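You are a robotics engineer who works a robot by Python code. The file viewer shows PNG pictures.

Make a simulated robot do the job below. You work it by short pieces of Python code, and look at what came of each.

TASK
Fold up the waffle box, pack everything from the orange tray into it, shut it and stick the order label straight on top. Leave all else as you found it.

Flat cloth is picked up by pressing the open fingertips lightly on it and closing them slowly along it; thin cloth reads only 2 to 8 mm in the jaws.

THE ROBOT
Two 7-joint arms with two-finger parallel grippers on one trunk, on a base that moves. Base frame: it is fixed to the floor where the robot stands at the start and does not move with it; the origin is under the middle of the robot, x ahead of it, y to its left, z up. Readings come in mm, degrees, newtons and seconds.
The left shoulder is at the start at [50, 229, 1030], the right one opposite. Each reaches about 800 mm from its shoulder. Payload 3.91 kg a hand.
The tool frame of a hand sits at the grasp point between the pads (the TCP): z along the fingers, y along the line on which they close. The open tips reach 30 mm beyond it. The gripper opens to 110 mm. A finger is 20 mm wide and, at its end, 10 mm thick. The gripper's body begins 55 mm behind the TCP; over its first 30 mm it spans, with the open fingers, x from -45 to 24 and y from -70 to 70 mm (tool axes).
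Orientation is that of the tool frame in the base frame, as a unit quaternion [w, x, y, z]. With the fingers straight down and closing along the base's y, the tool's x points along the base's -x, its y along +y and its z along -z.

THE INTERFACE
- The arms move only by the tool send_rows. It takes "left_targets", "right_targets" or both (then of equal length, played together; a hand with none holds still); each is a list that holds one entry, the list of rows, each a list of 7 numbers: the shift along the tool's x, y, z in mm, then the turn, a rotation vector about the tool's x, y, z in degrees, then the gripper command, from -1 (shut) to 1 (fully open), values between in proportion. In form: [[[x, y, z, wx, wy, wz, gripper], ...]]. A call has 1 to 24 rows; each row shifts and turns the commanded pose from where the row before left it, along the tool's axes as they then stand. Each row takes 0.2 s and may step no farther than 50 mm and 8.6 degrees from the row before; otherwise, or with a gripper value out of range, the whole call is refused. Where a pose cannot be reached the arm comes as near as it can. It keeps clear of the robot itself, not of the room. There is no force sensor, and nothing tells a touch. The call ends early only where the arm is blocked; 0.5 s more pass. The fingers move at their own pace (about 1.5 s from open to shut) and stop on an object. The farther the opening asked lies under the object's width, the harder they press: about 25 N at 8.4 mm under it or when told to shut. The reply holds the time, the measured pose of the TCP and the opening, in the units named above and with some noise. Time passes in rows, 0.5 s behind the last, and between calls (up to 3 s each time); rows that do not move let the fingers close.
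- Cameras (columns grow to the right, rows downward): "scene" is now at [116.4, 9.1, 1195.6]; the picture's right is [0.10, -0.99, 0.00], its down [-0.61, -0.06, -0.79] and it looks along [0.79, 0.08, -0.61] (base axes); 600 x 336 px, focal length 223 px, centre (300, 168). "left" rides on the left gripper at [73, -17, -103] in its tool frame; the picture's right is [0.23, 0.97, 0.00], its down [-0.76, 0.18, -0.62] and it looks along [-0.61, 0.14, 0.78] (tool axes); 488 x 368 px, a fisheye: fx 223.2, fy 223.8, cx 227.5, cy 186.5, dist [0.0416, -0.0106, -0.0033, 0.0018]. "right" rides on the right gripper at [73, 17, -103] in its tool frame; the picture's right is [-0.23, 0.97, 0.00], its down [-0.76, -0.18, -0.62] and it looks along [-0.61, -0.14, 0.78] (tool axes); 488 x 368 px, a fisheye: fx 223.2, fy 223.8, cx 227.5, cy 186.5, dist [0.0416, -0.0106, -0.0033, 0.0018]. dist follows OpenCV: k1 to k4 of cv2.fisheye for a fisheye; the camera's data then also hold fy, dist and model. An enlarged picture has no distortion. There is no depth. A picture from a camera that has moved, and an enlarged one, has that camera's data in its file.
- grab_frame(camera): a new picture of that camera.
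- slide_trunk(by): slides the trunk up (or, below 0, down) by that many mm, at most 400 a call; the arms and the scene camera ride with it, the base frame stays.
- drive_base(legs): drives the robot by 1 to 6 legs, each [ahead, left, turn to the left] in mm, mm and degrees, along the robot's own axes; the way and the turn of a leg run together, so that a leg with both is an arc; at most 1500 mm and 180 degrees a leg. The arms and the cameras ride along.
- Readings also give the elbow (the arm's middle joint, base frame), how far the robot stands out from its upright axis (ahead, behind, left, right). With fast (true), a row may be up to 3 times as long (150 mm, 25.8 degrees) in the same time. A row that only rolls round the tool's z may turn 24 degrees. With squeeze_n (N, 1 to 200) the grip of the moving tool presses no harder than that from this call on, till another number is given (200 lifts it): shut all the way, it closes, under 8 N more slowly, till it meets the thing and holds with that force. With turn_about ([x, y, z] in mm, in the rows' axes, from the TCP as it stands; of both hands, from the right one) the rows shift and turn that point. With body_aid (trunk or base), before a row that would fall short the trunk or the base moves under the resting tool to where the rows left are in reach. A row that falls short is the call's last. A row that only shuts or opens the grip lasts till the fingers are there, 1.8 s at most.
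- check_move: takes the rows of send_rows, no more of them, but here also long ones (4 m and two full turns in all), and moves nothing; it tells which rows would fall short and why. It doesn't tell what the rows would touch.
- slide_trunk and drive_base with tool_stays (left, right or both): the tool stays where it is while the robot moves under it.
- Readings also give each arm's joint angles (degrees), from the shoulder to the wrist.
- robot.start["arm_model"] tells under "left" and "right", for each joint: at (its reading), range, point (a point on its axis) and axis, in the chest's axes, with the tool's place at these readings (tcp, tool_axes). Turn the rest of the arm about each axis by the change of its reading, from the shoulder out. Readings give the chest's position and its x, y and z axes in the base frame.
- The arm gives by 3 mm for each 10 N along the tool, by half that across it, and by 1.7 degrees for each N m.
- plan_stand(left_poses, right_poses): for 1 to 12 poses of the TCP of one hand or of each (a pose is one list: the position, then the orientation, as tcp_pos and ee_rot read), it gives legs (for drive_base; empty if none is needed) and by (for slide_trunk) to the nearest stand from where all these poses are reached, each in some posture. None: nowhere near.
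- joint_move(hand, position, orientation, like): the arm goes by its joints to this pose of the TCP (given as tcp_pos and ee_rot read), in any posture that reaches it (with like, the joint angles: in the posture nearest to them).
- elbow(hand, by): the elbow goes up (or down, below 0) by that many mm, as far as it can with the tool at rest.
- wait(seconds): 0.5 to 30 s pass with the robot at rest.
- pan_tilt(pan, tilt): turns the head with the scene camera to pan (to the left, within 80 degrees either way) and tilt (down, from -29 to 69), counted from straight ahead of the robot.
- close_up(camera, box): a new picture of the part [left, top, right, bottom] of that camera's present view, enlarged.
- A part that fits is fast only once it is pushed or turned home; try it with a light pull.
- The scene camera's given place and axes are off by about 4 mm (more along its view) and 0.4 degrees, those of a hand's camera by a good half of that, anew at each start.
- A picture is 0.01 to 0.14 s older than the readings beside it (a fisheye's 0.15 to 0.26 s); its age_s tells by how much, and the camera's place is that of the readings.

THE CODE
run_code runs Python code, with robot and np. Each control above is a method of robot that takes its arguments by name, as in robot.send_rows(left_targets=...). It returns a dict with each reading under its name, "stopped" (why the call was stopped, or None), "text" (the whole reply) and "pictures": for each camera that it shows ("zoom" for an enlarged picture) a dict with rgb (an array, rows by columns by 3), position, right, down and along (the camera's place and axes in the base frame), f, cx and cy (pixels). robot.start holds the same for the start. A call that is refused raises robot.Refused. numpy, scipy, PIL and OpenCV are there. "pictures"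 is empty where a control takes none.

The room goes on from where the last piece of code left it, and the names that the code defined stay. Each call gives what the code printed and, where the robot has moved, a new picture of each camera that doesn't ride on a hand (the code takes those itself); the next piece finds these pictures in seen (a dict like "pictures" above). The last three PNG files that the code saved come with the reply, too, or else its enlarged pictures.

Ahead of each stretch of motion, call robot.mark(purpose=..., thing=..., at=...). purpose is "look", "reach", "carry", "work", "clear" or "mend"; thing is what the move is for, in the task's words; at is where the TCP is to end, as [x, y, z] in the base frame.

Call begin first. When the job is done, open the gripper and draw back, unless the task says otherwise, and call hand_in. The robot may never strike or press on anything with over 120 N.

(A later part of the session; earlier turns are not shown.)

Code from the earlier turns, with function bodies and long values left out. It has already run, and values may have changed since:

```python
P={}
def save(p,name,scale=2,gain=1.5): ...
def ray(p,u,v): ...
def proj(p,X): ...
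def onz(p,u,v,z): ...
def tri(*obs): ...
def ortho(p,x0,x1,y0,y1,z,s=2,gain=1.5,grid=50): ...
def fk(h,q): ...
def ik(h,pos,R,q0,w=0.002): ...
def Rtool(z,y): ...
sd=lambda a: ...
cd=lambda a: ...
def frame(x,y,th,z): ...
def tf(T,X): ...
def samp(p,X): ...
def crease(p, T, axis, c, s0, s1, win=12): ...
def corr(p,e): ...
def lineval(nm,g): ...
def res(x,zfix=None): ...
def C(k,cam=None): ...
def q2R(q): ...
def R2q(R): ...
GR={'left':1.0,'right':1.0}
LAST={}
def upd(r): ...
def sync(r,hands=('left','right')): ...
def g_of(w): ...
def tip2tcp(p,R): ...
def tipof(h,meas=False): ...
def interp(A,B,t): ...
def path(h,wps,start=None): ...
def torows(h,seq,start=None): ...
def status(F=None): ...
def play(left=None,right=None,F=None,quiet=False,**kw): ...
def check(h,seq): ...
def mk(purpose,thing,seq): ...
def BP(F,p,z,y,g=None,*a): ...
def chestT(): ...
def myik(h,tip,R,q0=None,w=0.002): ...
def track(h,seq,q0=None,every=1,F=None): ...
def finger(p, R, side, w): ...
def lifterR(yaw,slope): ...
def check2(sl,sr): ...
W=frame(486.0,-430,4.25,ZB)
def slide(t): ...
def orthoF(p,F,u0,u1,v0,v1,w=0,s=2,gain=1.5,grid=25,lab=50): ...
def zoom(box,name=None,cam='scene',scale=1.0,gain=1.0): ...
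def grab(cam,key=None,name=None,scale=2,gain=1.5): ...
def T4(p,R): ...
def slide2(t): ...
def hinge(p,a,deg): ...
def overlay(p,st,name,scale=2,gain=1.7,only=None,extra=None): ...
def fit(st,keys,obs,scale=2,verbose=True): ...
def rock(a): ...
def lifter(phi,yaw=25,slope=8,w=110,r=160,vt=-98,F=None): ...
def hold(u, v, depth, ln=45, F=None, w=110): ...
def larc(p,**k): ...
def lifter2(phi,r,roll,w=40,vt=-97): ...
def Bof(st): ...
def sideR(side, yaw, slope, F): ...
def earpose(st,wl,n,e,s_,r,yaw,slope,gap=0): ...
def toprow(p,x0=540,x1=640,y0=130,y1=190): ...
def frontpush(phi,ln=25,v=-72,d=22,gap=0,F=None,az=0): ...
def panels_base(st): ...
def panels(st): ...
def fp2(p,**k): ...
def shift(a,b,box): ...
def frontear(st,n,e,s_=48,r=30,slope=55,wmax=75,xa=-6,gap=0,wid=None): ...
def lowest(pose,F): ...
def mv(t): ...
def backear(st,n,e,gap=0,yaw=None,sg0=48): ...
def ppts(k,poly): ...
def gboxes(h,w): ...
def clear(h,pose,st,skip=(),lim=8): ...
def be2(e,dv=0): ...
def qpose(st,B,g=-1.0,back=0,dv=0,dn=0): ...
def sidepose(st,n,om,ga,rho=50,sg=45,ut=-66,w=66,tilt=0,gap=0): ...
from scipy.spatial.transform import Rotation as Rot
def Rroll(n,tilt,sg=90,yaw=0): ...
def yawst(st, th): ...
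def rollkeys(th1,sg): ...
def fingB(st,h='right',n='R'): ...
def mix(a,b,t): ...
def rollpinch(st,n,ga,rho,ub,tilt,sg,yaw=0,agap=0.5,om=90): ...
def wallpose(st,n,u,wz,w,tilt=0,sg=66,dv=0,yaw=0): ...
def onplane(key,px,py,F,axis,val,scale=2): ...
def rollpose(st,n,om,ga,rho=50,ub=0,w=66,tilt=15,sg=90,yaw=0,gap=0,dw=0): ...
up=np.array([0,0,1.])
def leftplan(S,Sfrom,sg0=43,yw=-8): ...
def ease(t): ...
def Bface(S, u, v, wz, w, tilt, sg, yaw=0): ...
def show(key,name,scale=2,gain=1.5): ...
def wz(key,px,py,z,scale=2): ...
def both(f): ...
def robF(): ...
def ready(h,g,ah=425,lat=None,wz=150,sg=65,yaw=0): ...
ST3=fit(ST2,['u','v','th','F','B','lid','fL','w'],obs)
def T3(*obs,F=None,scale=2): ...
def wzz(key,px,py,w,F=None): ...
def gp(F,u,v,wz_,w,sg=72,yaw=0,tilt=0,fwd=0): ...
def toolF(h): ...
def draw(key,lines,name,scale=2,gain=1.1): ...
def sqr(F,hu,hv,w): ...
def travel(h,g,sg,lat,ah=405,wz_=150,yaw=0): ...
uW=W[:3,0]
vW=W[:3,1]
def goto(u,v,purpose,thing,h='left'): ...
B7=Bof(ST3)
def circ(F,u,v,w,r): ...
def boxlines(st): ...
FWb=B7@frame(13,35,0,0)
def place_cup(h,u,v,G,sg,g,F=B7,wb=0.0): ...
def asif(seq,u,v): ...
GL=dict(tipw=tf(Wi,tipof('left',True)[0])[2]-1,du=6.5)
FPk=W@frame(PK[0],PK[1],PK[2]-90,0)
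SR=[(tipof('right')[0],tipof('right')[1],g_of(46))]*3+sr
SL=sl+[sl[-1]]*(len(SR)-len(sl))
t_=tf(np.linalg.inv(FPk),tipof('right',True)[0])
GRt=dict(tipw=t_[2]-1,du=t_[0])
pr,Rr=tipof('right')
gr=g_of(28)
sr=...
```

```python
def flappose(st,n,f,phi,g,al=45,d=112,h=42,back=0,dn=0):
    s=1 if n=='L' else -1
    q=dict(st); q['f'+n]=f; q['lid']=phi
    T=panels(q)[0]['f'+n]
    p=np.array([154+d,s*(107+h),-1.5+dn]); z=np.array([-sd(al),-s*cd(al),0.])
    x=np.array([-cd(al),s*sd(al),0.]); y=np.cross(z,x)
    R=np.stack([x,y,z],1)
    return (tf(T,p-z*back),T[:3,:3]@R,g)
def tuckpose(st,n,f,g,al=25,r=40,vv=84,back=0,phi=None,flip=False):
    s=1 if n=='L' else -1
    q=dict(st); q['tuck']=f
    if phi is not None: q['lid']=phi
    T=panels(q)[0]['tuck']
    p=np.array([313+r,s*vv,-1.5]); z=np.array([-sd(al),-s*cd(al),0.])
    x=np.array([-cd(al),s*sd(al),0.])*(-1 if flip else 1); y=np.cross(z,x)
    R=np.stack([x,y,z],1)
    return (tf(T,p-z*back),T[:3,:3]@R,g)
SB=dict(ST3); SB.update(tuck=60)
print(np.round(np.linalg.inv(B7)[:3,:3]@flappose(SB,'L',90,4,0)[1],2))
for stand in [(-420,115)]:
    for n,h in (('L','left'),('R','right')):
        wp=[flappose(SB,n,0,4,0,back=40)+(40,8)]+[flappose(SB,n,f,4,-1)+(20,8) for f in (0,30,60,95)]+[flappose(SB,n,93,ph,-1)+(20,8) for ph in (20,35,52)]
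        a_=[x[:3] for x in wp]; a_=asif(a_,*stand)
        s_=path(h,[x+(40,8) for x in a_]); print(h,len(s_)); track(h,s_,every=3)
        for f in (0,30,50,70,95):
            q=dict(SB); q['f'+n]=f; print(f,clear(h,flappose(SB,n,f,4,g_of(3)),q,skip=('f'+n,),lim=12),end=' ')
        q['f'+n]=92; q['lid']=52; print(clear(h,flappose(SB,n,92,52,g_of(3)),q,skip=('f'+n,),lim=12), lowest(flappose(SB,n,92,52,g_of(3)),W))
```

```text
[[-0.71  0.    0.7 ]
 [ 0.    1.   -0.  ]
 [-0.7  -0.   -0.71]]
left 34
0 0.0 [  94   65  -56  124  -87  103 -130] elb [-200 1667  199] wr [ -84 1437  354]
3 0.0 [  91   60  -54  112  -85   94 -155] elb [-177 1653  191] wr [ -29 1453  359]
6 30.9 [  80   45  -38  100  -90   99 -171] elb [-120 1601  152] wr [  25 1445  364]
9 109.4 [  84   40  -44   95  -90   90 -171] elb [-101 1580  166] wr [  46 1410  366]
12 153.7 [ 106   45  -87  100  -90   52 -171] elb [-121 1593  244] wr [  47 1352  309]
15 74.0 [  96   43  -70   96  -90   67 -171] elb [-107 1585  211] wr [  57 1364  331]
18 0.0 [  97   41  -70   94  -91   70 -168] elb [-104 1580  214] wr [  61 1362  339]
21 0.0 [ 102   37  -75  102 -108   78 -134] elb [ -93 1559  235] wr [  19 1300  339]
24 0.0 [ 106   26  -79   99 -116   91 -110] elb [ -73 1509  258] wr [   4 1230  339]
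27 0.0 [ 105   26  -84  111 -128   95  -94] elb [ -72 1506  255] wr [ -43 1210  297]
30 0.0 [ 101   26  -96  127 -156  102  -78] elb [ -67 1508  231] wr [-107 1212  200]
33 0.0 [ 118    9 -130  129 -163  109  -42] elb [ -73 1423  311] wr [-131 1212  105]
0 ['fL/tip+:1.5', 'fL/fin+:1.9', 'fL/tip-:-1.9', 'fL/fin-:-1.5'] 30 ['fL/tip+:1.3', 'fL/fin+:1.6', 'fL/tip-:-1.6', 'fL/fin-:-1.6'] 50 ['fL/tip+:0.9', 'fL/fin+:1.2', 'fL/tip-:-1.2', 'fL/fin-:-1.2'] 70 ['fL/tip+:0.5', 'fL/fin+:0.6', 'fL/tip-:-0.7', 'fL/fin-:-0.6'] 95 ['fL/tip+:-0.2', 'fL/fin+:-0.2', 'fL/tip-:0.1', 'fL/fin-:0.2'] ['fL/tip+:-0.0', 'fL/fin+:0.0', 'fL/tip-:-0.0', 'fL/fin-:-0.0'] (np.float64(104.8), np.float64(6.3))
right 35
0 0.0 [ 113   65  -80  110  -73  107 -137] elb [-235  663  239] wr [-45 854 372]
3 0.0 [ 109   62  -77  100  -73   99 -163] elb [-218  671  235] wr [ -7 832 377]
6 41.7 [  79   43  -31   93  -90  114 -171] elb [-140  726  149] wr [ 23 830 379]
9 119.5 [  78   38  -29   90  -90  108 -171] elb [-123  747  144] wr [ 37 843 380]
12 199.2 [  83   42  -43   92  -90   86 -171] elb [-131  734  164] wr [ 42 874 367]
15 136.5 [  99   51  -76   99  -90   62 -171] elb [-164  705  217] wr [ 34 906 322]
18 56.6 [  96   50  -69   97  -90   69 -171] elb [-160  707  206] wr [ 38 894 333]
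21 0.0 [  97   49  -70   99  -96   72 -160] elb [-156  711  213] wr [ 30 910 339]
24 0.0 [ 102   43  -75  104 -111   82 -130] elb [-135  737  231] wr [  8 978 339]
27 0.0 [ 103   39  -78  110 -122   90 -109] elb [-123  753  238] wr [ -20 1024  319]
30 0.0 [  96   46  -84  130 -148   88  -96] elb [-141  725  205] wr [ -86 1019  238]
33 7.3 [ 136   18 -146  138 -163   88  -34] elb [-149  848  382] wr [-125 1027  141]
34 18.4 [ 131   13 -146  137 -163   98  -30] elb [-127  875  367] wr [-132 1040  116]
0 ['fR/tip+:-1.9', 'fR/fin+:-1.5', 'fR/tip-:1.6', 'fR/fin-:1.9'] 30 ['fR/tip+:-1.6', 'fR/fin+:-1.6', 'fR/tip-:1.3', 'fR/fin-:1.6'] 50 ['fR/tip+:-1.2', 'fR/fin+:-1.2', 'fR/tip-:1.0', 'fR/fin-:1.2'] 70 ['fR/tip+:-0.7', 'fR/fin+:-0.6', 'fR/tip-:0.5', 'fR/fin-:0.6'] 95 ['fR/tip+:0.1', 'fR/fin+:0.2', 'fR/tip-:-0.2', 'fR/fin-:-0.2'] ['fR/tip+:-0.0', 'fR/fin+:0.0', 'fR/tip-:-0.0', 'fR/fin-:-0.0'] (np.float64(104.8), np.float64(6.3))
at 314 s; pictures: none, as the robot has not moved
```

```python
def flappose(st,n,f,phi,g,al=45,d=112,h=42,back=0,dn=0):
    s=1 if n=='L' else -1
    q=dict(st); q['f'+n]=f; q['lid']=phi
    T=panels(q)[0]['f'+n]
    p=np.array([154+d,s*(107+h),-1.5+dn]); z=np.array([-sd(al),-s*cd(al),0.])
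    x=-np.array([-cd(al),s*sd(al),0.]); y=np.cross(z,x)
    R=np.stack([x,y,z],1)
    return (tf(T,p-z*back),T[:3,:3]@R,g)
def via(h,F,p,sg,yaw,roll,g):
    R=F[:3,:3]@Rroll('L',0,sg,yaw)@Rot.from_euler('z',roll,degrees=True).as_matrix()
    return (tf(F,np.array(p,float)),R,g)
for stand,al in [((-420,115),45),((-420,115),58)]:
    for n,h in (('L','left'),('R','right')):
        s=1 if n=='L' else -1
        wp=[via(h,B7,(-20,s*220,220),65,-s*20,-s*90,0)]
        if n=='L': wp+=[tuckpose(SB,n,0,0,back=40,flip=True)]+[tuckpose(SB,n,f,-1,flip=True) for f in (0,40,80,120)]+[tuckpose(SB,n,70,0,flip=True,back=45)]
        wp+=[flappose(SB,n,0,4,0,al,back=40)]+[flappose(SB,n,f,4,-1,al) for f in (0,30,60,95)]+[flappose(SB,n,93,ph,-1,al) for ph in (20,35,52)]
        a_=asif(wp,*stand)
        s_=path(h,[x+(40,8) for x in a_]); print(h,al,len(s_)); track(h,s_,every=5)
        for f in (0,30,50,70,95):
            q=dict(SB); q['f'+n]=f; print(f,[c for c in clear(h,flappose(SB,n,f,4,g_of(3),al),q,lim=14) if not c.startswith('f'+n+'/tip') and not c.startswith('f'+n+'/fin')],end=' ')
        q['f'+n]=92; q['lid']=52; print([c for c in clear(h,flappose(SB,n,92,52,g_of(3),al),q,lim=14) if not c.startswith('f'+n)], lowest(flappose(SB,n,92,52,g_of(3),al),W))
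```

```text
left 45 74
0 0.0 [  96   63  -57  124  -87  108 -114] elb [-191 1661  205] wr [ -86 1425  359]
5 0.0 [100  50 -60 109 -88 108 -79] elb [-139 1618  225] wr [ -32 1393  394]
10 0.0 [102  39 -59  91 -88 105 -52] elb [-104 1573  239] wr [  28 1379  427]
15 0.0 [ 97  28 -50  60 -73  97 -53] elb [ -72 1522  227] wr [ 140 1427  417]
20 0.0 [ 90  21 -44  55 -68  84 -55] elb [ -55 1489  192] wr [ 177 1400  360]
25 0.0 [ 76  32 -39  87 -79  62 -75] elb [ -83 1544  126] wr [  98 1400  317]
30 0.0 [  58   35  -33  100  -85   43 -111] elb [-117 1558   54] wr [  65 1400  233]
35 0.0 [  47   28  -24   99  -77   41 -151] elb [-134 1531    2] wr [  74 1405  178]
40 0.0 [  60   40  -30  102  -81   50 -100] elb [-126 1581   71] wr [  53 1435  264]
45 0.0 [ 77  39 -39  87 -78  72 -71] elb [-101 1575  136] wr [  91 1447  329]
50 0.0 [ 93  27 -49  53 -75  97 -58] elb [ -66 1516  204] wr [ 178 1449  365]
55 0.0 [ 86  34 -51  77 -84  84 -23] elb [ -81 1548  172] wr [ 124 1405  339]
60 0.0 [  89   35  -58  101 -111   84   33] elb [ -84 1553  183] wr [  29 1322  339]
65 0.0 [  96   19  -67   97 -128  105   71] elb [ -53 1474  216] wr [   3 1206  339]
70 0.0 [  91   27  -86  127 -163  105   92] elb [ -62 1509  182] wr [-107 1212  200]
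73 0.0 [ 118    9 -130  129 -163  109  138] elb [ -73 1423  311] wr [-131 1212  105]
0 [] 30 [] 50 [] 70 [] 95 [] [] (np.float64(104.8), np.float64(63.4))
right 45 38
0 0.0 [ 114   64  -81  110  -73  109 -123] elb [-234  664  243] wr [-46 857 376]
5 0.0 [116  58 -81  98 -76 100 -90] elb [-210  682  259] wr [-11 853 405]
10 0.0 [113  47 -81  77 -72  96 -70] elb [-165  719  269] wr [ 66 840 418]
15 4.1 [108  17 -77   8 -58 111 -84] elb [-80 860 273] wr [196 785 366]
20 0.0 [102  47 -78  76 -64  72 -30] elb [-150  720  228] wr [103 838 339]
25 0.0 [111  49 -87 101 -95  66  32] elb [-167  712  256] wr [ 20 932 339]
30 0.0 [ 115   39  -93  110 -116   81   76] elb [-141  751  283] wr [ -20 1024  319]
35 0.0 [ 129   34 -133  137 -163   83  126] elb [-155  771  335] wr [-117 1019  168]
37 18.4 [ 132   13 -146  137 -163   98  150] elb [-127  875  367] wr [-132 1040  116]
0 [] 30 [] 50 [] 70 [] 95 [] [] (np.float64(104.8), np.float64(63.4))
left 58 74
0 0.0 [  96   63  -57  124  -87  108 -114] elb [-191 1661  205] wr [ -86 1425  359]
5 0.0 [100  50 -60 109 -88 108 -79] elb [-139 1618  225] wr [ -32 1393  394]
10 0.0 [102  39 -59  91 -88 105 -52] elb [-104 1573  239] wr [  28 1379  427]
15 0.0 [ 97  28 -50  60 -73  97 -53] elb [ -72 1522  227] wr [ 140 1427  417]
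20 0.0 [ 90  21 -44  55 -68  84 -55] elb [ -55 1489  192] wr [ 177 1400  360]
25 0.0 [ 76  32 -39  87 -79  62 -75] elb [ -83 1544  126] wr [  98 1400  317]
30 0.0 [  58   35  -33  100  -85   43 -111] elb [-117 1558   54] wr [  65 1400  233]
35 0.0 [  47   28  -24   99  -77   41 -151] elb [-134 1531    2] wr [  74 1405  178]
40 0.0 [  60   40  -30  102  -81   50 -100] elb [-126 1581   71] wr [  53 1435  264]
45 0.0 [ 80  38 -41  87 -83  75 -68] elb [ -96 1571  151] wr [  84 1432  347]
50 0.0 [ 99  22 -53  48 -82 103 -58] elb [ -61 1491  235] wr [ 176 1408  400]
55 0.0 [ 93  27 -56  68 -88  95 -22] elb [ -66 1515  205] wr [ 139 1369  370]
60 0.0 [  95   28  -61   88 -103   94   28] elb [ -69 1521  211] wr [  63 1303  370]
65 0.0 [ 100   17  -68   85 -114  106   67] elb [ -54 1461  237] wr [  42 1209  370]
70 0.0 [  93   27  -79  123 -145  104   89] elb [ -63 1510  196] wr [ -90 1214  246]
73 0.0 [ 103   24 -106  131 -163  105  112] elb [ -63 1496  236] wr [-128 1214  154]
0 [] 30 [] 50 [] 70 [] 95 ['tuck/fin+:11.9', 'tuck/body:2.1'] ['tuck/body:5.2'] (np.float64(105.0), np.float64(87.5))
right 58 37
0 0.0 [ 114   64  -81  110  -73  109 -123] elb [-234  664  243] wr [-46 857 376]
5 0.0 [116  58 -81  98 -76 100 -90] elb [-210  682  259] wr [-11 853 405]
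10 0.0 [114  44 -82  74 -74  98 -69] elb [-157  730  277] wr [ 74 854 424]
15 0.0 [107  19 -80  25 -64 105 -75] elb [-81 848 266] wr [201 851 369]
20 0.0 [108  41 -84  74 -71  81 -17] elb [-136  744  258] wr [105 884 370]
25 0.0 [116  39 -91  90 -88  79  35] elb [-142  751  286] wr [ 50 966 370]
30 0.0 [ 119   39  -96  107 -105   80   72] elb [-146  754  299] wr [ -10 1019  335]
35 0.0 [ 108   46 -107  137 -159   86  103] elb [-150  724  243] wr [-117 1017  186]
36 0.0 [ 132   29 -139  139 -163   83  134] elb [-154  792  353] wr [-128 1017  154]
0 [] 30 [] 50 [] 70 [] 95 ['tuck/fin-:11.9', 'tuck/body:2.1'] ['tuck/body:5.2'] (np.float64(105.0), np.float64(87.5))
at 314 s; pictures: none, as the robot has not moved
```

```python
goto(-417,108,'carry','sauce cup and fork pack')
P['z93']=zoom([220,80,380,200],'a.png','scene',2,2.0)
LN=boxlines(ST3)+[sqr(FWb,52.4,52.4,53.5),circ(B7,52,-63.5,27,23),circ(B7,3.5,-63.3,27,23)]
draw('z93',LN,'a.png',gain=2)
grab('right','r93','b.png',2,1.6); draw('r93',LN,'b.png',gain=1.6)
```

```text
None [63.7, -358.8, 2.4] 323.5 [-415.9  102.3    0. ] 45.8 33.1
at 324 s; pictures: scene, a.png, b.png
```

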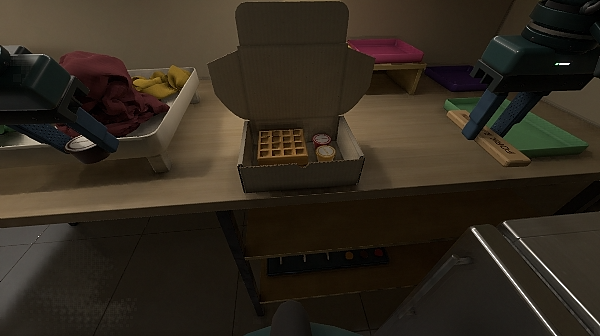

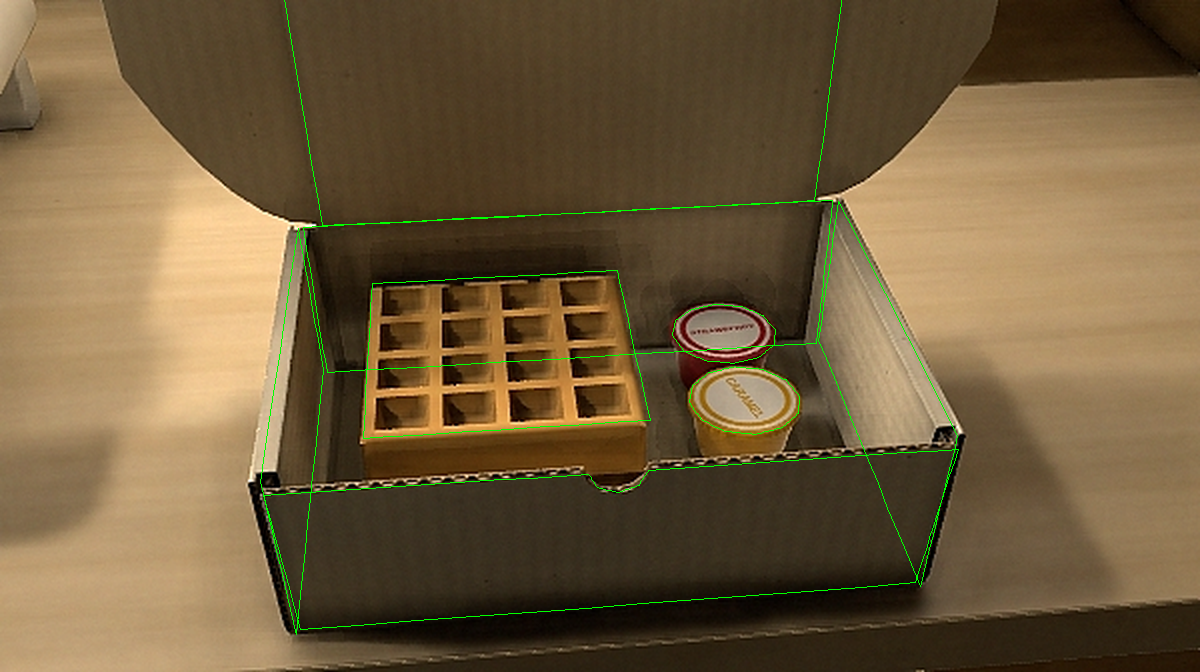

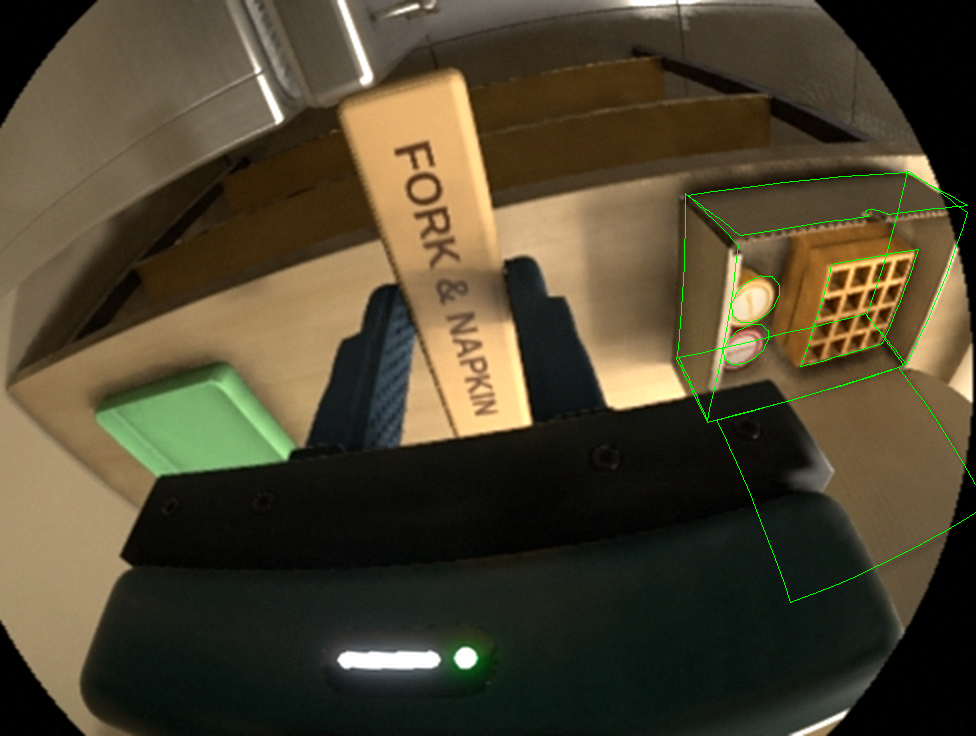

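```python
ut=-44+GL['du']; wt=GL['tipw']+0.8; v_=-63
a=path('left',[gp(B7,-75,90,135,42.5,66)+(40,6),gp(B7,ut-8,v_+15,108,42.5,66)+(36,6),gp(B7,ut-2,v_,84,42.5,66)+(28,6),gp(B7,ut-1,v_,40,42.5,66)+(24,6),gp(B7,ut,v_,wt+9,42.5,66)+(20,6),gp(B7,ut,v_,wt,42.5,66)+(6,6)])
for s_ in a: 
    c_=clear('left',s_,ST3,lim=6)
    if c_: print('L',c_)
print(len(a)); check('left',a); track('left',a,every=4)
```

```text
17
left every row is in reach
0 0.0 [  96   59  -59  126  -88  108 -115] elb [-179  582  208] wr [-98 329 349]
4 0.0 [ 99  31 -68 116 -96 109 -97] elb [-83 465 230] wr [-72 185 339]
8 0.0 [ 100    6  -76   94 -104  104  -94] elb [-53 335 236] wr [-43  46 316]
12 0.0 [  96   -2  -81   85 -109   98  -94] elb [-52 292 213] wr [-29  -4 263]
16 0.0 [  91   -1  -85   87 -113   94  -92] elb [-50 295 187] wr [-27  -4 213]
at 324 s; pictures: scene
```

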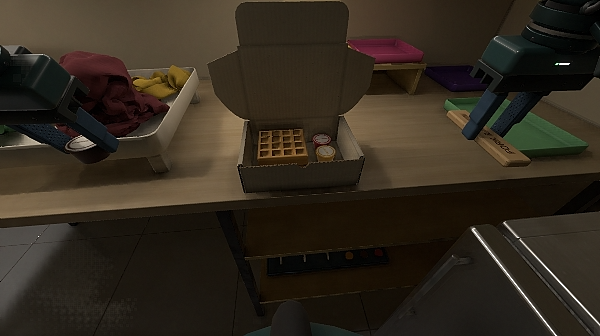

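```python
mk('carry','sauce cup',a); play(left=a+[a[-1]],F=B7)
grab('left','l94','a.png',2,1.6)
SB=dict(ST3); SB.update(tuck=55)
def lidplan(n,h,tuck,al=50):
    s=1 if n=='L' else -1
    wp=[]
    if tuck: wp+=[tuckpose(SB,n,0,0,al=18,back=40,flip=True)]+[tuckpose(SB,n,f,-1,al=18,flip=True) for f in (0,40,80,115)]+[tuckpose(SB,n,70,0,al=18,flip=True,back=45)]
    wp+=[flappose(SB,n,0,4,0,al,back=40)]+[flappose(SB,n,f,4,-1,al) for f in (0,45,95)]+[flappose(SB,n,93,ph,-1,al) for ph in (25,40,50)]
    return wp
check('left',[gp(B7,-50,-63,100,53,66),via('left',B7,(-30,190,200),65,-15,-80,0)]+lidplan('L','left',True))
check('left',[gp(B7,-50,-63,100,53,66),via('left',B7,(-30,190,200),65,-15,-80,0)]+lidplan('L','left',False))
check('right',[gp(B7,0,-63,110,53,84),via('right',B7,(-10,-170,200),65,15,80,0)]+lidplan('R','right',True))
check('right',[gp(B7,0,-63,110,53,84),via('right',B7,(-10,-170,200),65,15,80,0)]+lidplan('R','right',False))
```

```text
left tip [-37.3 -64.2  12.5] meas-cmd [ 0.2 -1.2  0.9] rot [-0.1 -0.1 -0. ] w 45.8 q [  97   -1  -91   86 -107   89  -90] elb [ 414 -142 1070]
right tip [-140.7 -266.3  149.3] meas-cmd [ 0.1  0.5 -0.1] rot [0. 0. 0.] w 33.1 q [ 114   65  -81  112  -73  110 -129] elb [ 269 -852 1091]
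left every row is in reach
left every row is in reach
right right hand would fall short: row 1, 2, 13, 14, 15 (row 1: the arm would meet the other arm; short by 75.0 mm and 0.0 degrees; the last pose is in reach with the trunk moved by 100.0 mm; with body_aid the robot looks for a place from which the rows are in reach)
right right hand would fall short: row 1, 2, 7, 8, 9 (row 1: the arm would meet the other arm; short by 75.0 mm and 0.0 degrees; the last pose is in reach with the trunk moved by 100.0 mm; with body_aid the robot looks for a place from which the rows are in reach)
at 327 s; pictures: scene, a.png
```

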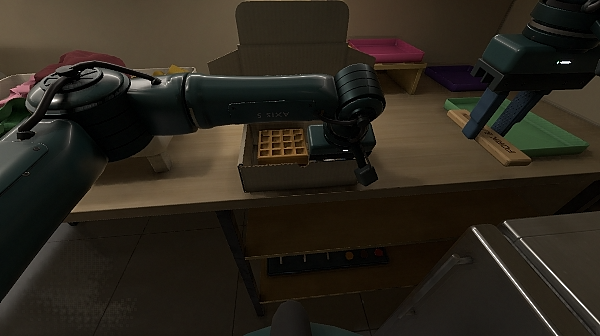

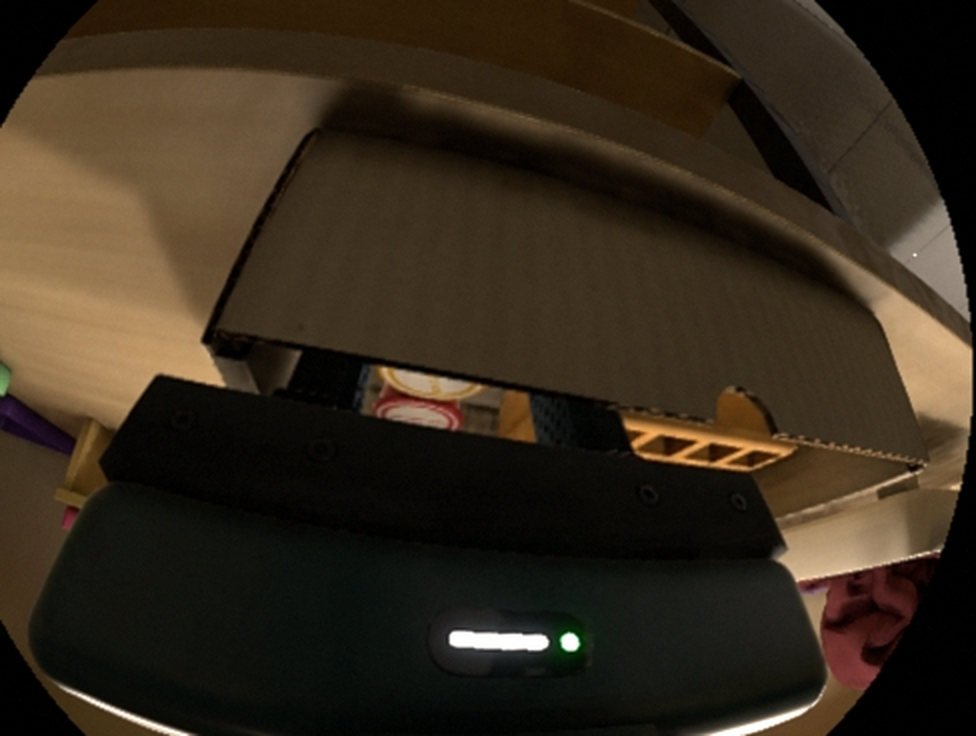

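```python
b=[gp(B7,ut,v_,wt,53,66)]*2
c=path('left',[gp(B7,ut-3,v_,wt+14,53,66)+(15,6),gp(B7,ut-10,v_+2,92,53,66)+(30,6)],start=b[-1])
pre=tuckpose(SB,'L',0,g_of(26),al=18,back=45,flip=True)
d=path('left',[via('left',B7,(-40,60,160),64,-8,-30,g_of(45))+(38,8.4),via('left',B7,(0,150,240),50,-35,-85,g_of(30))+(34,8.4),pre+(30,8.4)],start=c[-1])
SL=b+c+d; print(len(b+c),len(d))
for s_ in c+d: 
    c_=clear('left',s_,ST3,lim=10)
    if c_: print('L',c_)
up_=5+GRt['du']; wp_=28+GRt['tipw']+0.5
e=path('right',[gp(B7,-45,-130,135,28,84)+(26,6),gp(B7,up_-4,-68,104,28,84)+(26,6),gp(B7,up_,-63,70,28,84)+(20,6)])
SR=[(tipof('right')[0],tipof('right')[1],g_of(28))]*(len(b+c)+2)+e
m=max(len(SL),len(SR)); SL=SL+[SL[-1]]*(m-len(SL)); SR=SR+[SR[-1]]*(m-len(SR)); print(m)
print([int((x[0]-y[0])@vW) for x,y in zip(SL,SR)]); check2(SL[:24],SR[:24]); track('left',SL,every=5)
```

```text
6 19
L ['eFR/fin-:6.9', 'sR/fin-:4.6', 'iR/fin-:4.6']
L ['eFR/fin-:8.0', 'sR/fin-:5.3', 'iR/fin-:5.3']
25
[204, 204, 204, 204, 205, 206, 236, 266, 277, 287, 286, 284, 283, 281, 280, 262, 244, 226, 208, 204, 199, 196, 194, 192, 190]
every row is in reach
0 0.0 [  97   -1  -91   86 -107   89  -90] elb [-53 296 215] wr [-27  -4 213]
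5 0.0 [ 105   -1  -85   85 -100   95  -93] elb [-61 295 256] wr [-37  -2 293]
10 0.0 [107  26 -74 102 -95  97 -75] elb [-83 442 265] wr [-30 166 371]
15 0.0 [103  41 -62  96 -87  87 -66] elb [-116  514  240] wr [  7 303 415]
20 0.0 [ 97  34 -55  68 -67  87 -62] elb [-90 481 220] wr [118 365 403]
24 0.0 [ 92  27 -49  48 -53  87 -55] elb [-73 449 201] wr [182 396 352]
at 327 s; pictures: scene
```

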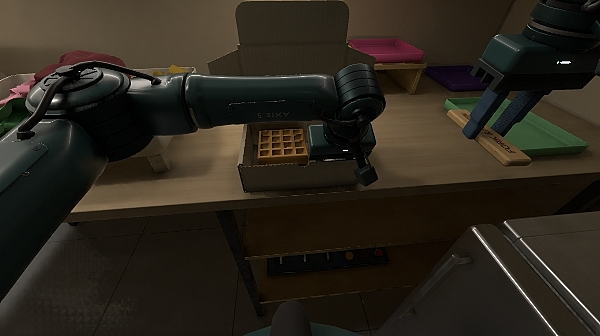

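```python
n1=len(b+c)
mk('clear','sauce cup',c); play(left=SL[:n1],right=SR[:n1],F=B7,quiet=True)
mk('carry','fork and napkin pack',e); play(left=SL[n1:]+[SL[-1]],right=SR[n1:]+[SR[-1]],F=B7)
grab('right','r95','b.png',2,1.6); draw('r95',LN+[circ(B7,-44,-64,27,23)],'b.png',gain=1.6)
grab('left','l95','c.png',2,1.6); overlay('l95',ST3,'c.png',gain=1.6)
P['z95']=zoom([190,0,400,200],'a.png','scene',2,2.0)
```

```text
left tip [ 83.1 127.6 285.5] meas-cmd [-1.4  0.8  1.7] rot [-0.4 -0.1 -0.2] w 26.7 q [ 92  27 -49  48 -53  87 -56] elb [ 380    9 1056]
right tip [  6.  -62.1  71.4] meas-cmd [0.5 0.9 1.4] rot [-0.1 -0.1  0.1] w 33.1 q [ 102   24  -88   82  -85   96 -123] elb [ 414 -678 1096]
at 334 s; pictures: scene, b.png, c.png, a.png
```

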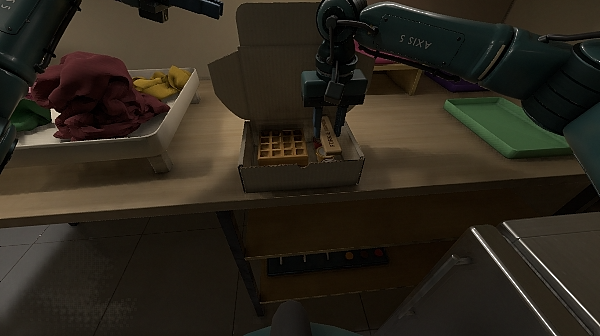

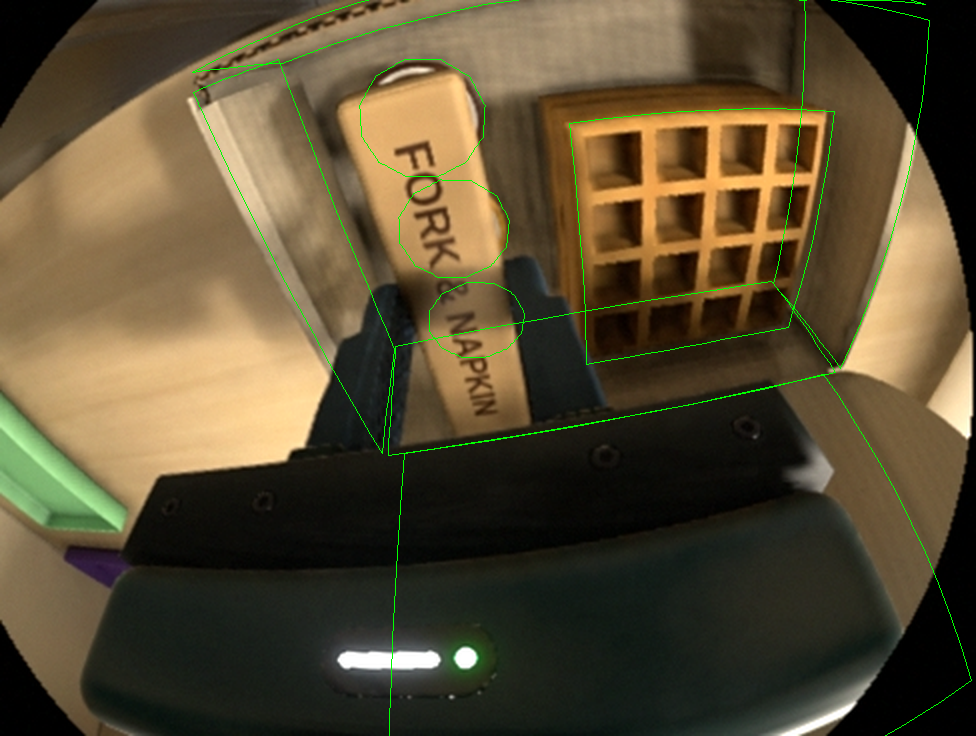

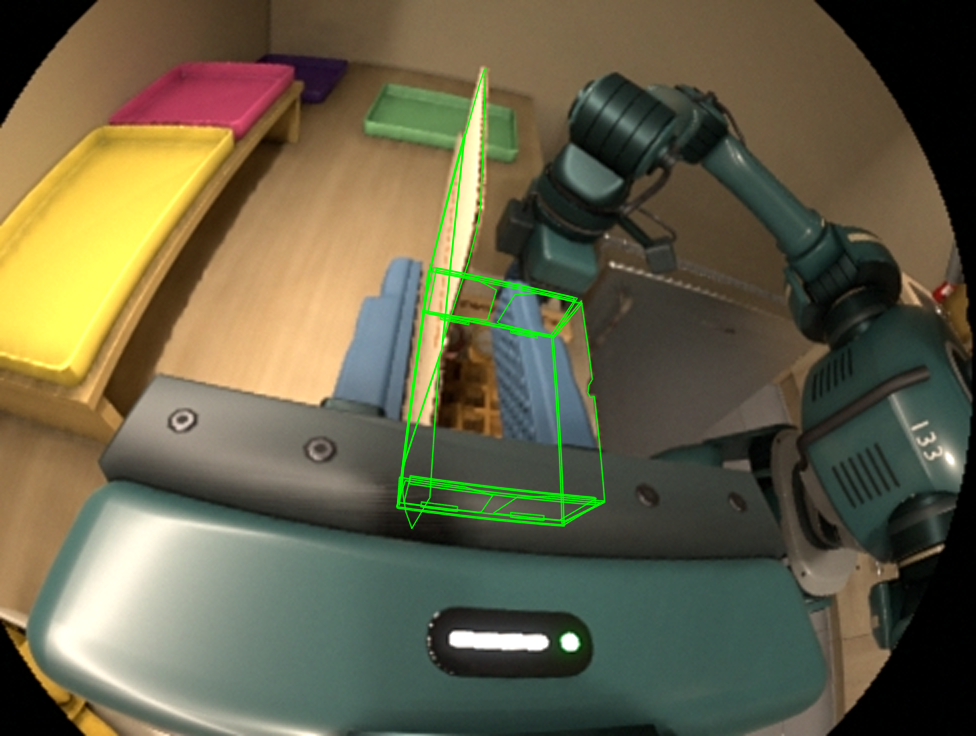

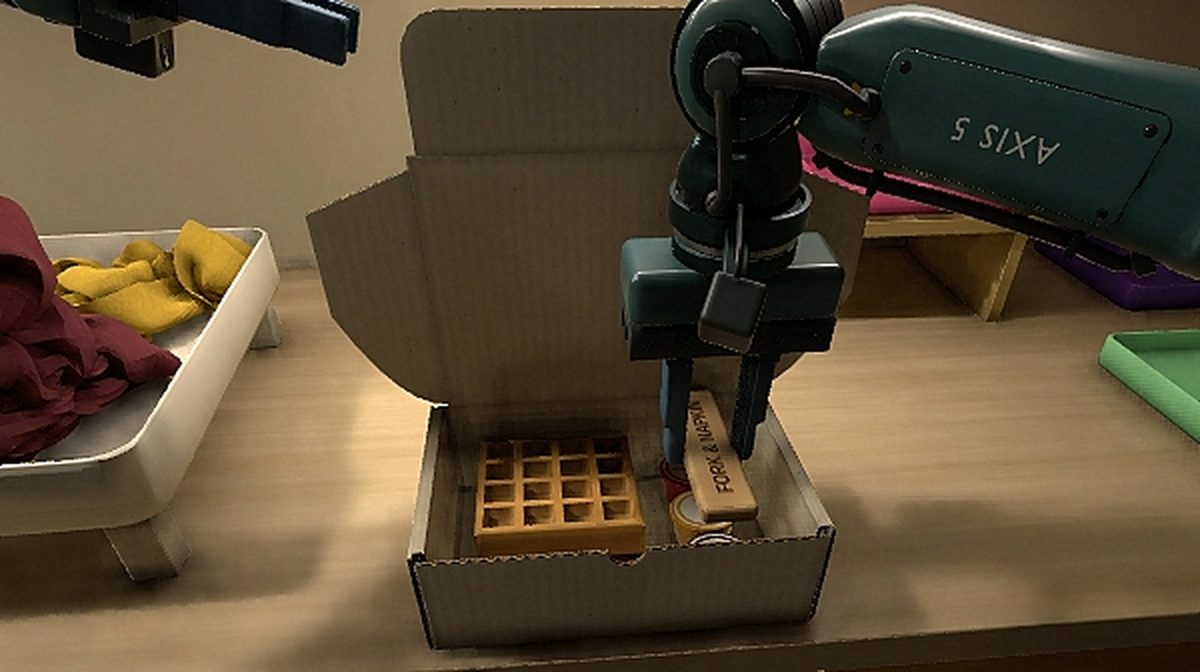

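```python
e=path('right',[gp(B7,up_,-63.5,40,28,84)+(16,6),gp(B7,up_,-63.5,31.0,28,84)+(5,6)])
mk('carry','fork and napkin pack',e); play(right=e+[e[-1]],F=B7)
grab('right','r96','b.png',2,1.6)
b=[gp(B7,up_,-63.5,31,44,84)]*2
for al in (50,58):
    check('right',[gp(B7,0,-63,110,53,84),via('right',B7,(-10,-170,200),65,15,80,0)]+lidplan('R','right',False,al))
```

```text
left tip [ 83.3 127.1 284.9] meas-cmd [-1.2  0.3  1.1] rot [-0.1 -0.1 -0.1] w 26.7 q [ 92  27 -49  48 -53  86 -56] elb [ 382   14 1058]
right tip [  5.7 -63.9  31.2] meas-cmd [ 0.2 -0.4  0.2] rot [-0.1  0.   0. ] w 33.1 q [  99   25  -90   85  -87   91 -122] elb [ 413 -683 1079]
right every row is in reach
right every row is in reach
at 335 s; pictures: scene, b.png
```

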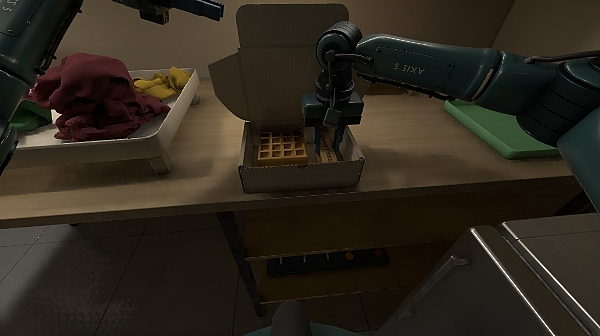

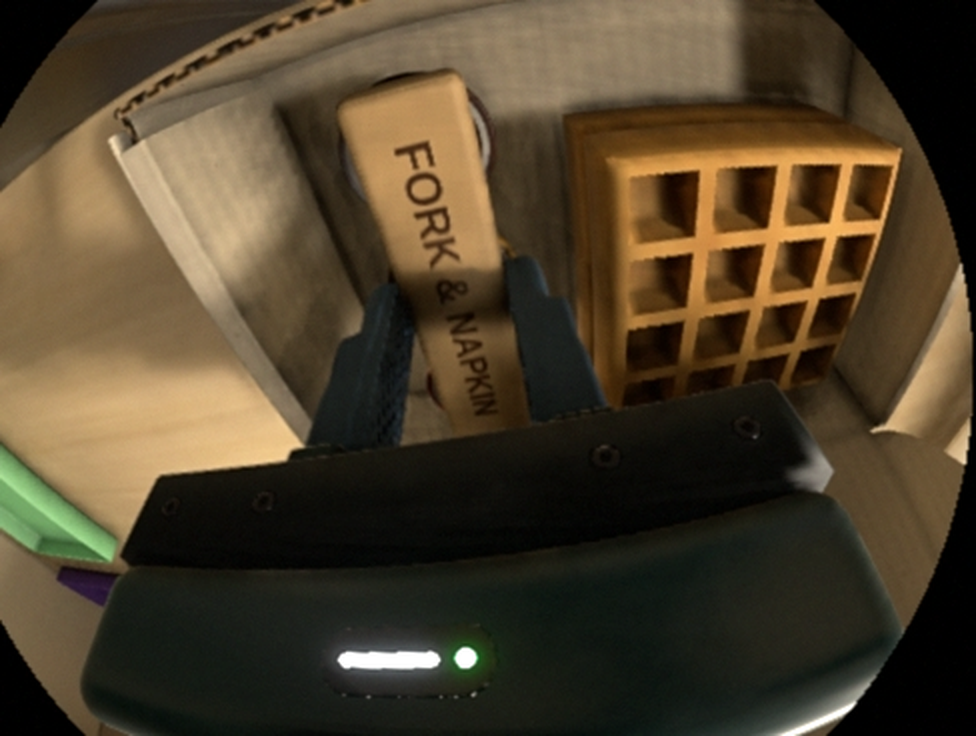

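```python
AL=52
c=path('right',[gp(B7,up_-1,-63.5,46,44,84)+(15,6),gp(B7,up_-10,-68,100,44,84)+(30,6)],start=b[-1])
SB['fR']=3
pre=flappose(SB,'R',3,SB['lid'],g_of(26),AL,back=48)
d=path('right',[via('right',B7,(-15,-140,165),74,15,60,g_of(35))+(34,8.4),via('right',B7,(40,-195,225),58,55,140,g_of(28))+(30,8.4),pre+(25,8.4)],start=c[-1])
print(len(d))
for s_ in c+d: 
    c_=clear('right',s_,SB,lim=14)
    if c_: print('R',c_)
check('right',(b+c+d)[:24]); track('right',c+d,every=4)
```

```text
15
R ['tuck/wrist:0.4', 'eFR/fin-:11.2', 'sR/fin-:8.6', 'iR/fin-:8.6']
R ['tuck/wrist:0.1', 'sR/fin-:8.9', 'iR/fin-:8.9']
R ['tuck/neck:9.8', 'tuck/wrist:1.8', 'sR/tip-:12.4', 'iR/tip-:12.4']
R ['tuck/neck:11.4']
R ['tuck/grey:13.7', 'tuck/neck:10.9']
R ['tuck/grey:8.7', 'tuck/neck:11.4']
R ['tuck/body:11.1']
R ['tuck/body:11.9']
right every row is in reach
0 0.0 [ 100   25  -90   85  -87   92 -122] elb [ -92 -248  228] wr [ 82  -4 257]
4 0.0 [ 106   28  -86   86  -82   97 -116] elb [-106 -262  260] wr [ 66 -25 329]
8 0.0 [110  38 -84  92 -82  96 -89] elb [-140 -309  271] wr [ 35 -84 367]
12 0.0 [111  43 -80  83 -75  94 -73] elb [-157 -331  268] wr [  57 -166  400]
16 0.0 [109  40 -77  62 -66  94 -64] elb [-144 -318  265] wr [ 107 -239  409]
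18 0.0 [108  24 -76  29 -61 105 -71] elb [-102 -245  274] wr [ 173 -254  394]
at 335 s; pictures: scene
```

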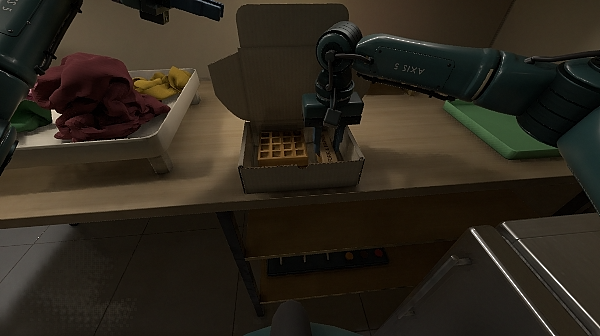

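```python
for s_ in c+d: 
    c_=[x for x in clear('right',s_,ST3,lim=8)]
    if c_: print('R',c_)
mk('clear','fork and napkin pack',c); play(right=b+c,F=B7,quiet=True)
mk('reach','waffle box right lid flap',d); play(right=d+[d[-1]],F=B7)
ST3['fR']=3
grab('right','r97','b.png',2,1.5); overlay('r97',ST3,'b.png',gain=1.5)
grab('left','l97',None,2,1.5); P['zl97']=zoom([170,20,310,230],'c.png','left',2,1.3)
P['z97']=zoom([190,0,420,200],'a.png','scene',2,2.0); overlay('z97',ST3,'a.png',gain=2)
```

```text
left tip [ 85.6 126.4 284.5] meas-cmd [ 1.1 -0.4  0.7] rot [-0.1 -0.1 -0.2] w 26.7 q [ 92  27 -49  48 -53  87 -56] elb [ 381   12 1055]
right tip [  80.9 -177.1  221. ] meas-cmd [-0.5  1.3  0.3] rot [-0.2  0.1  0.1] w 25.6 q [108  24 -76  28 -61 106 -71] elb [ 402 -679 1127]
at 340 s; pictures: scene, b.png, c.png, a.png
```

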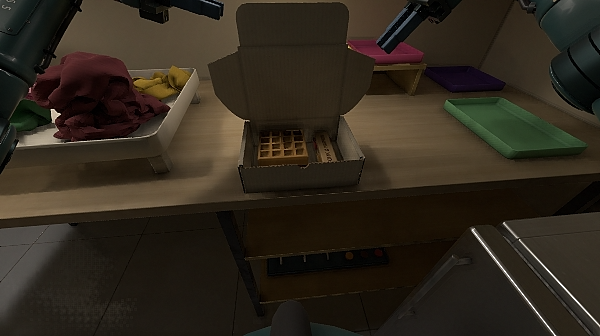

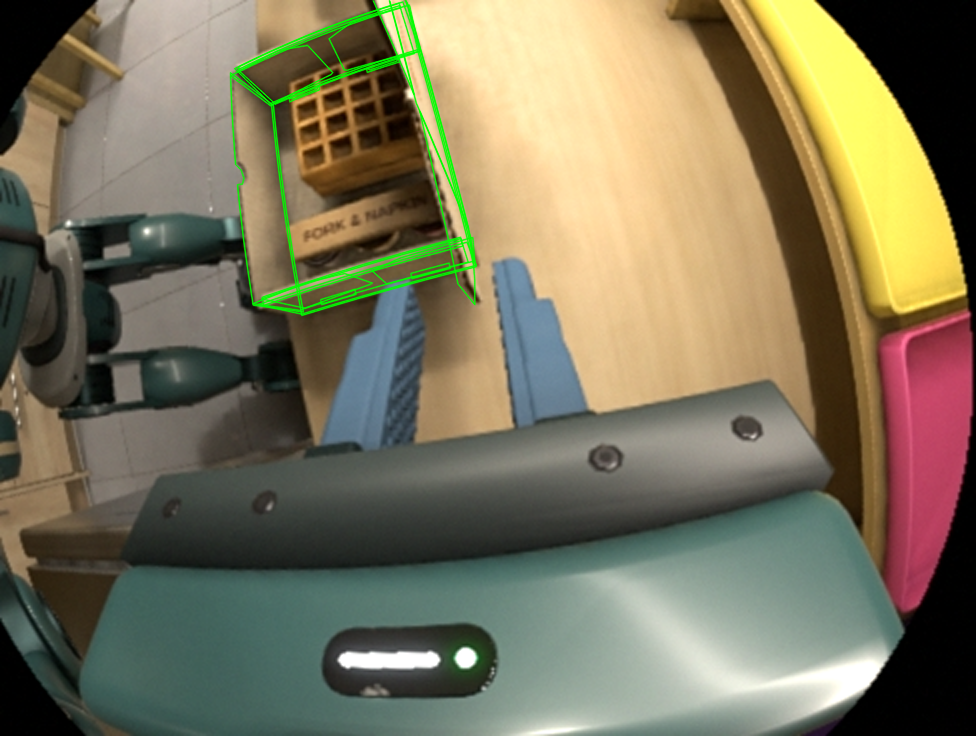

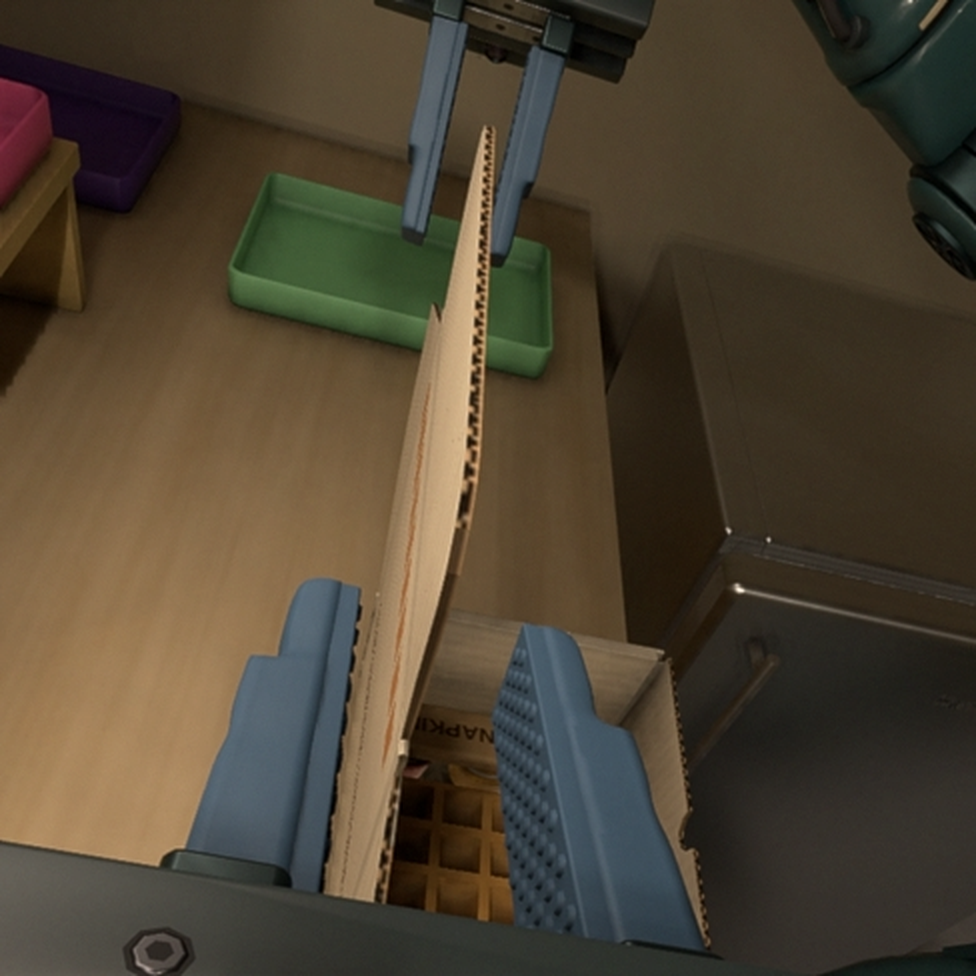

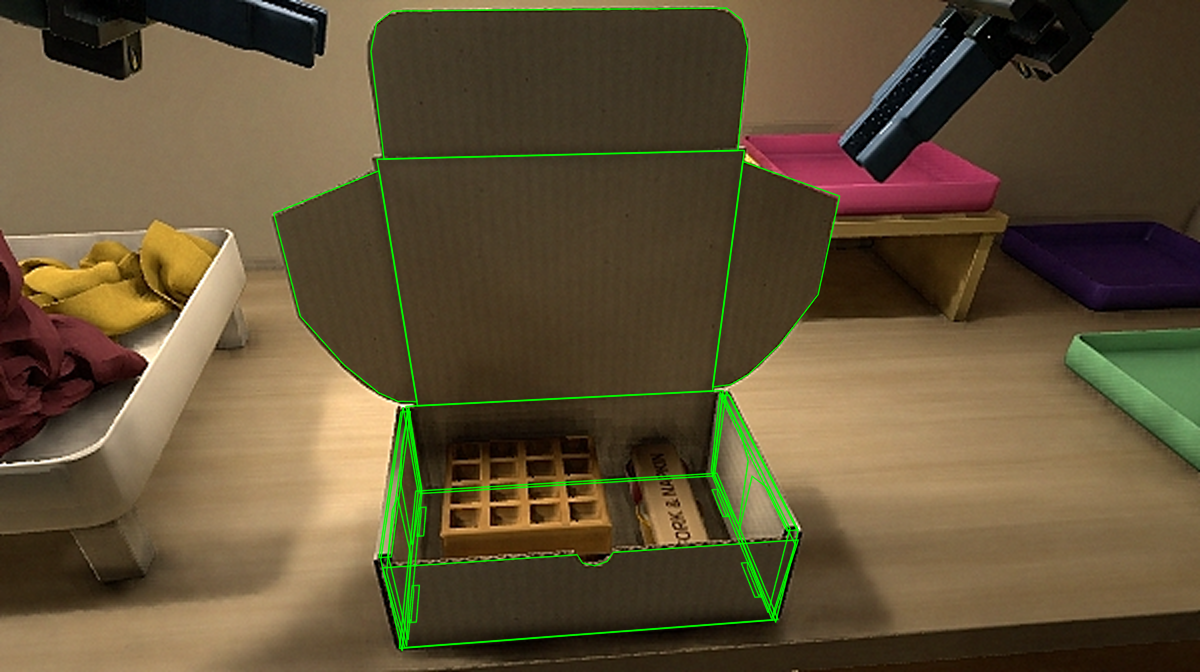

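```python
grab('scene','s200'); grab('left','l200'); grab('right','r200')
overlay('s200',ST3,'a.png'); overlay('l200',ST3,'b.png'); overlay('r200',ST3,'c.png')
status(B7)
print(GR)
```

```text
left tip [ 85.6 126.4 284.5] meas-cmd [ 1.1 -0.4  0.7] rot [-0.1 -0.1 -0.2] w 26.7 q [ 92  27 -49  48 -53  87 -56] elb [ 381   12 1055]
right tip [  80.9 -177.1  221. ] meas-cmd [-0.5  1.3  0.3] rot [-0.2  0.1  0.1] w 25.6 q [108  24 -76  28 -61 106 -71] elb [ 402 -679 1127]
{'left': -0.5272727272727273, 'right': -0.5272727272727273}
at 340 s; pictures: a.png, b.png, c.png
```

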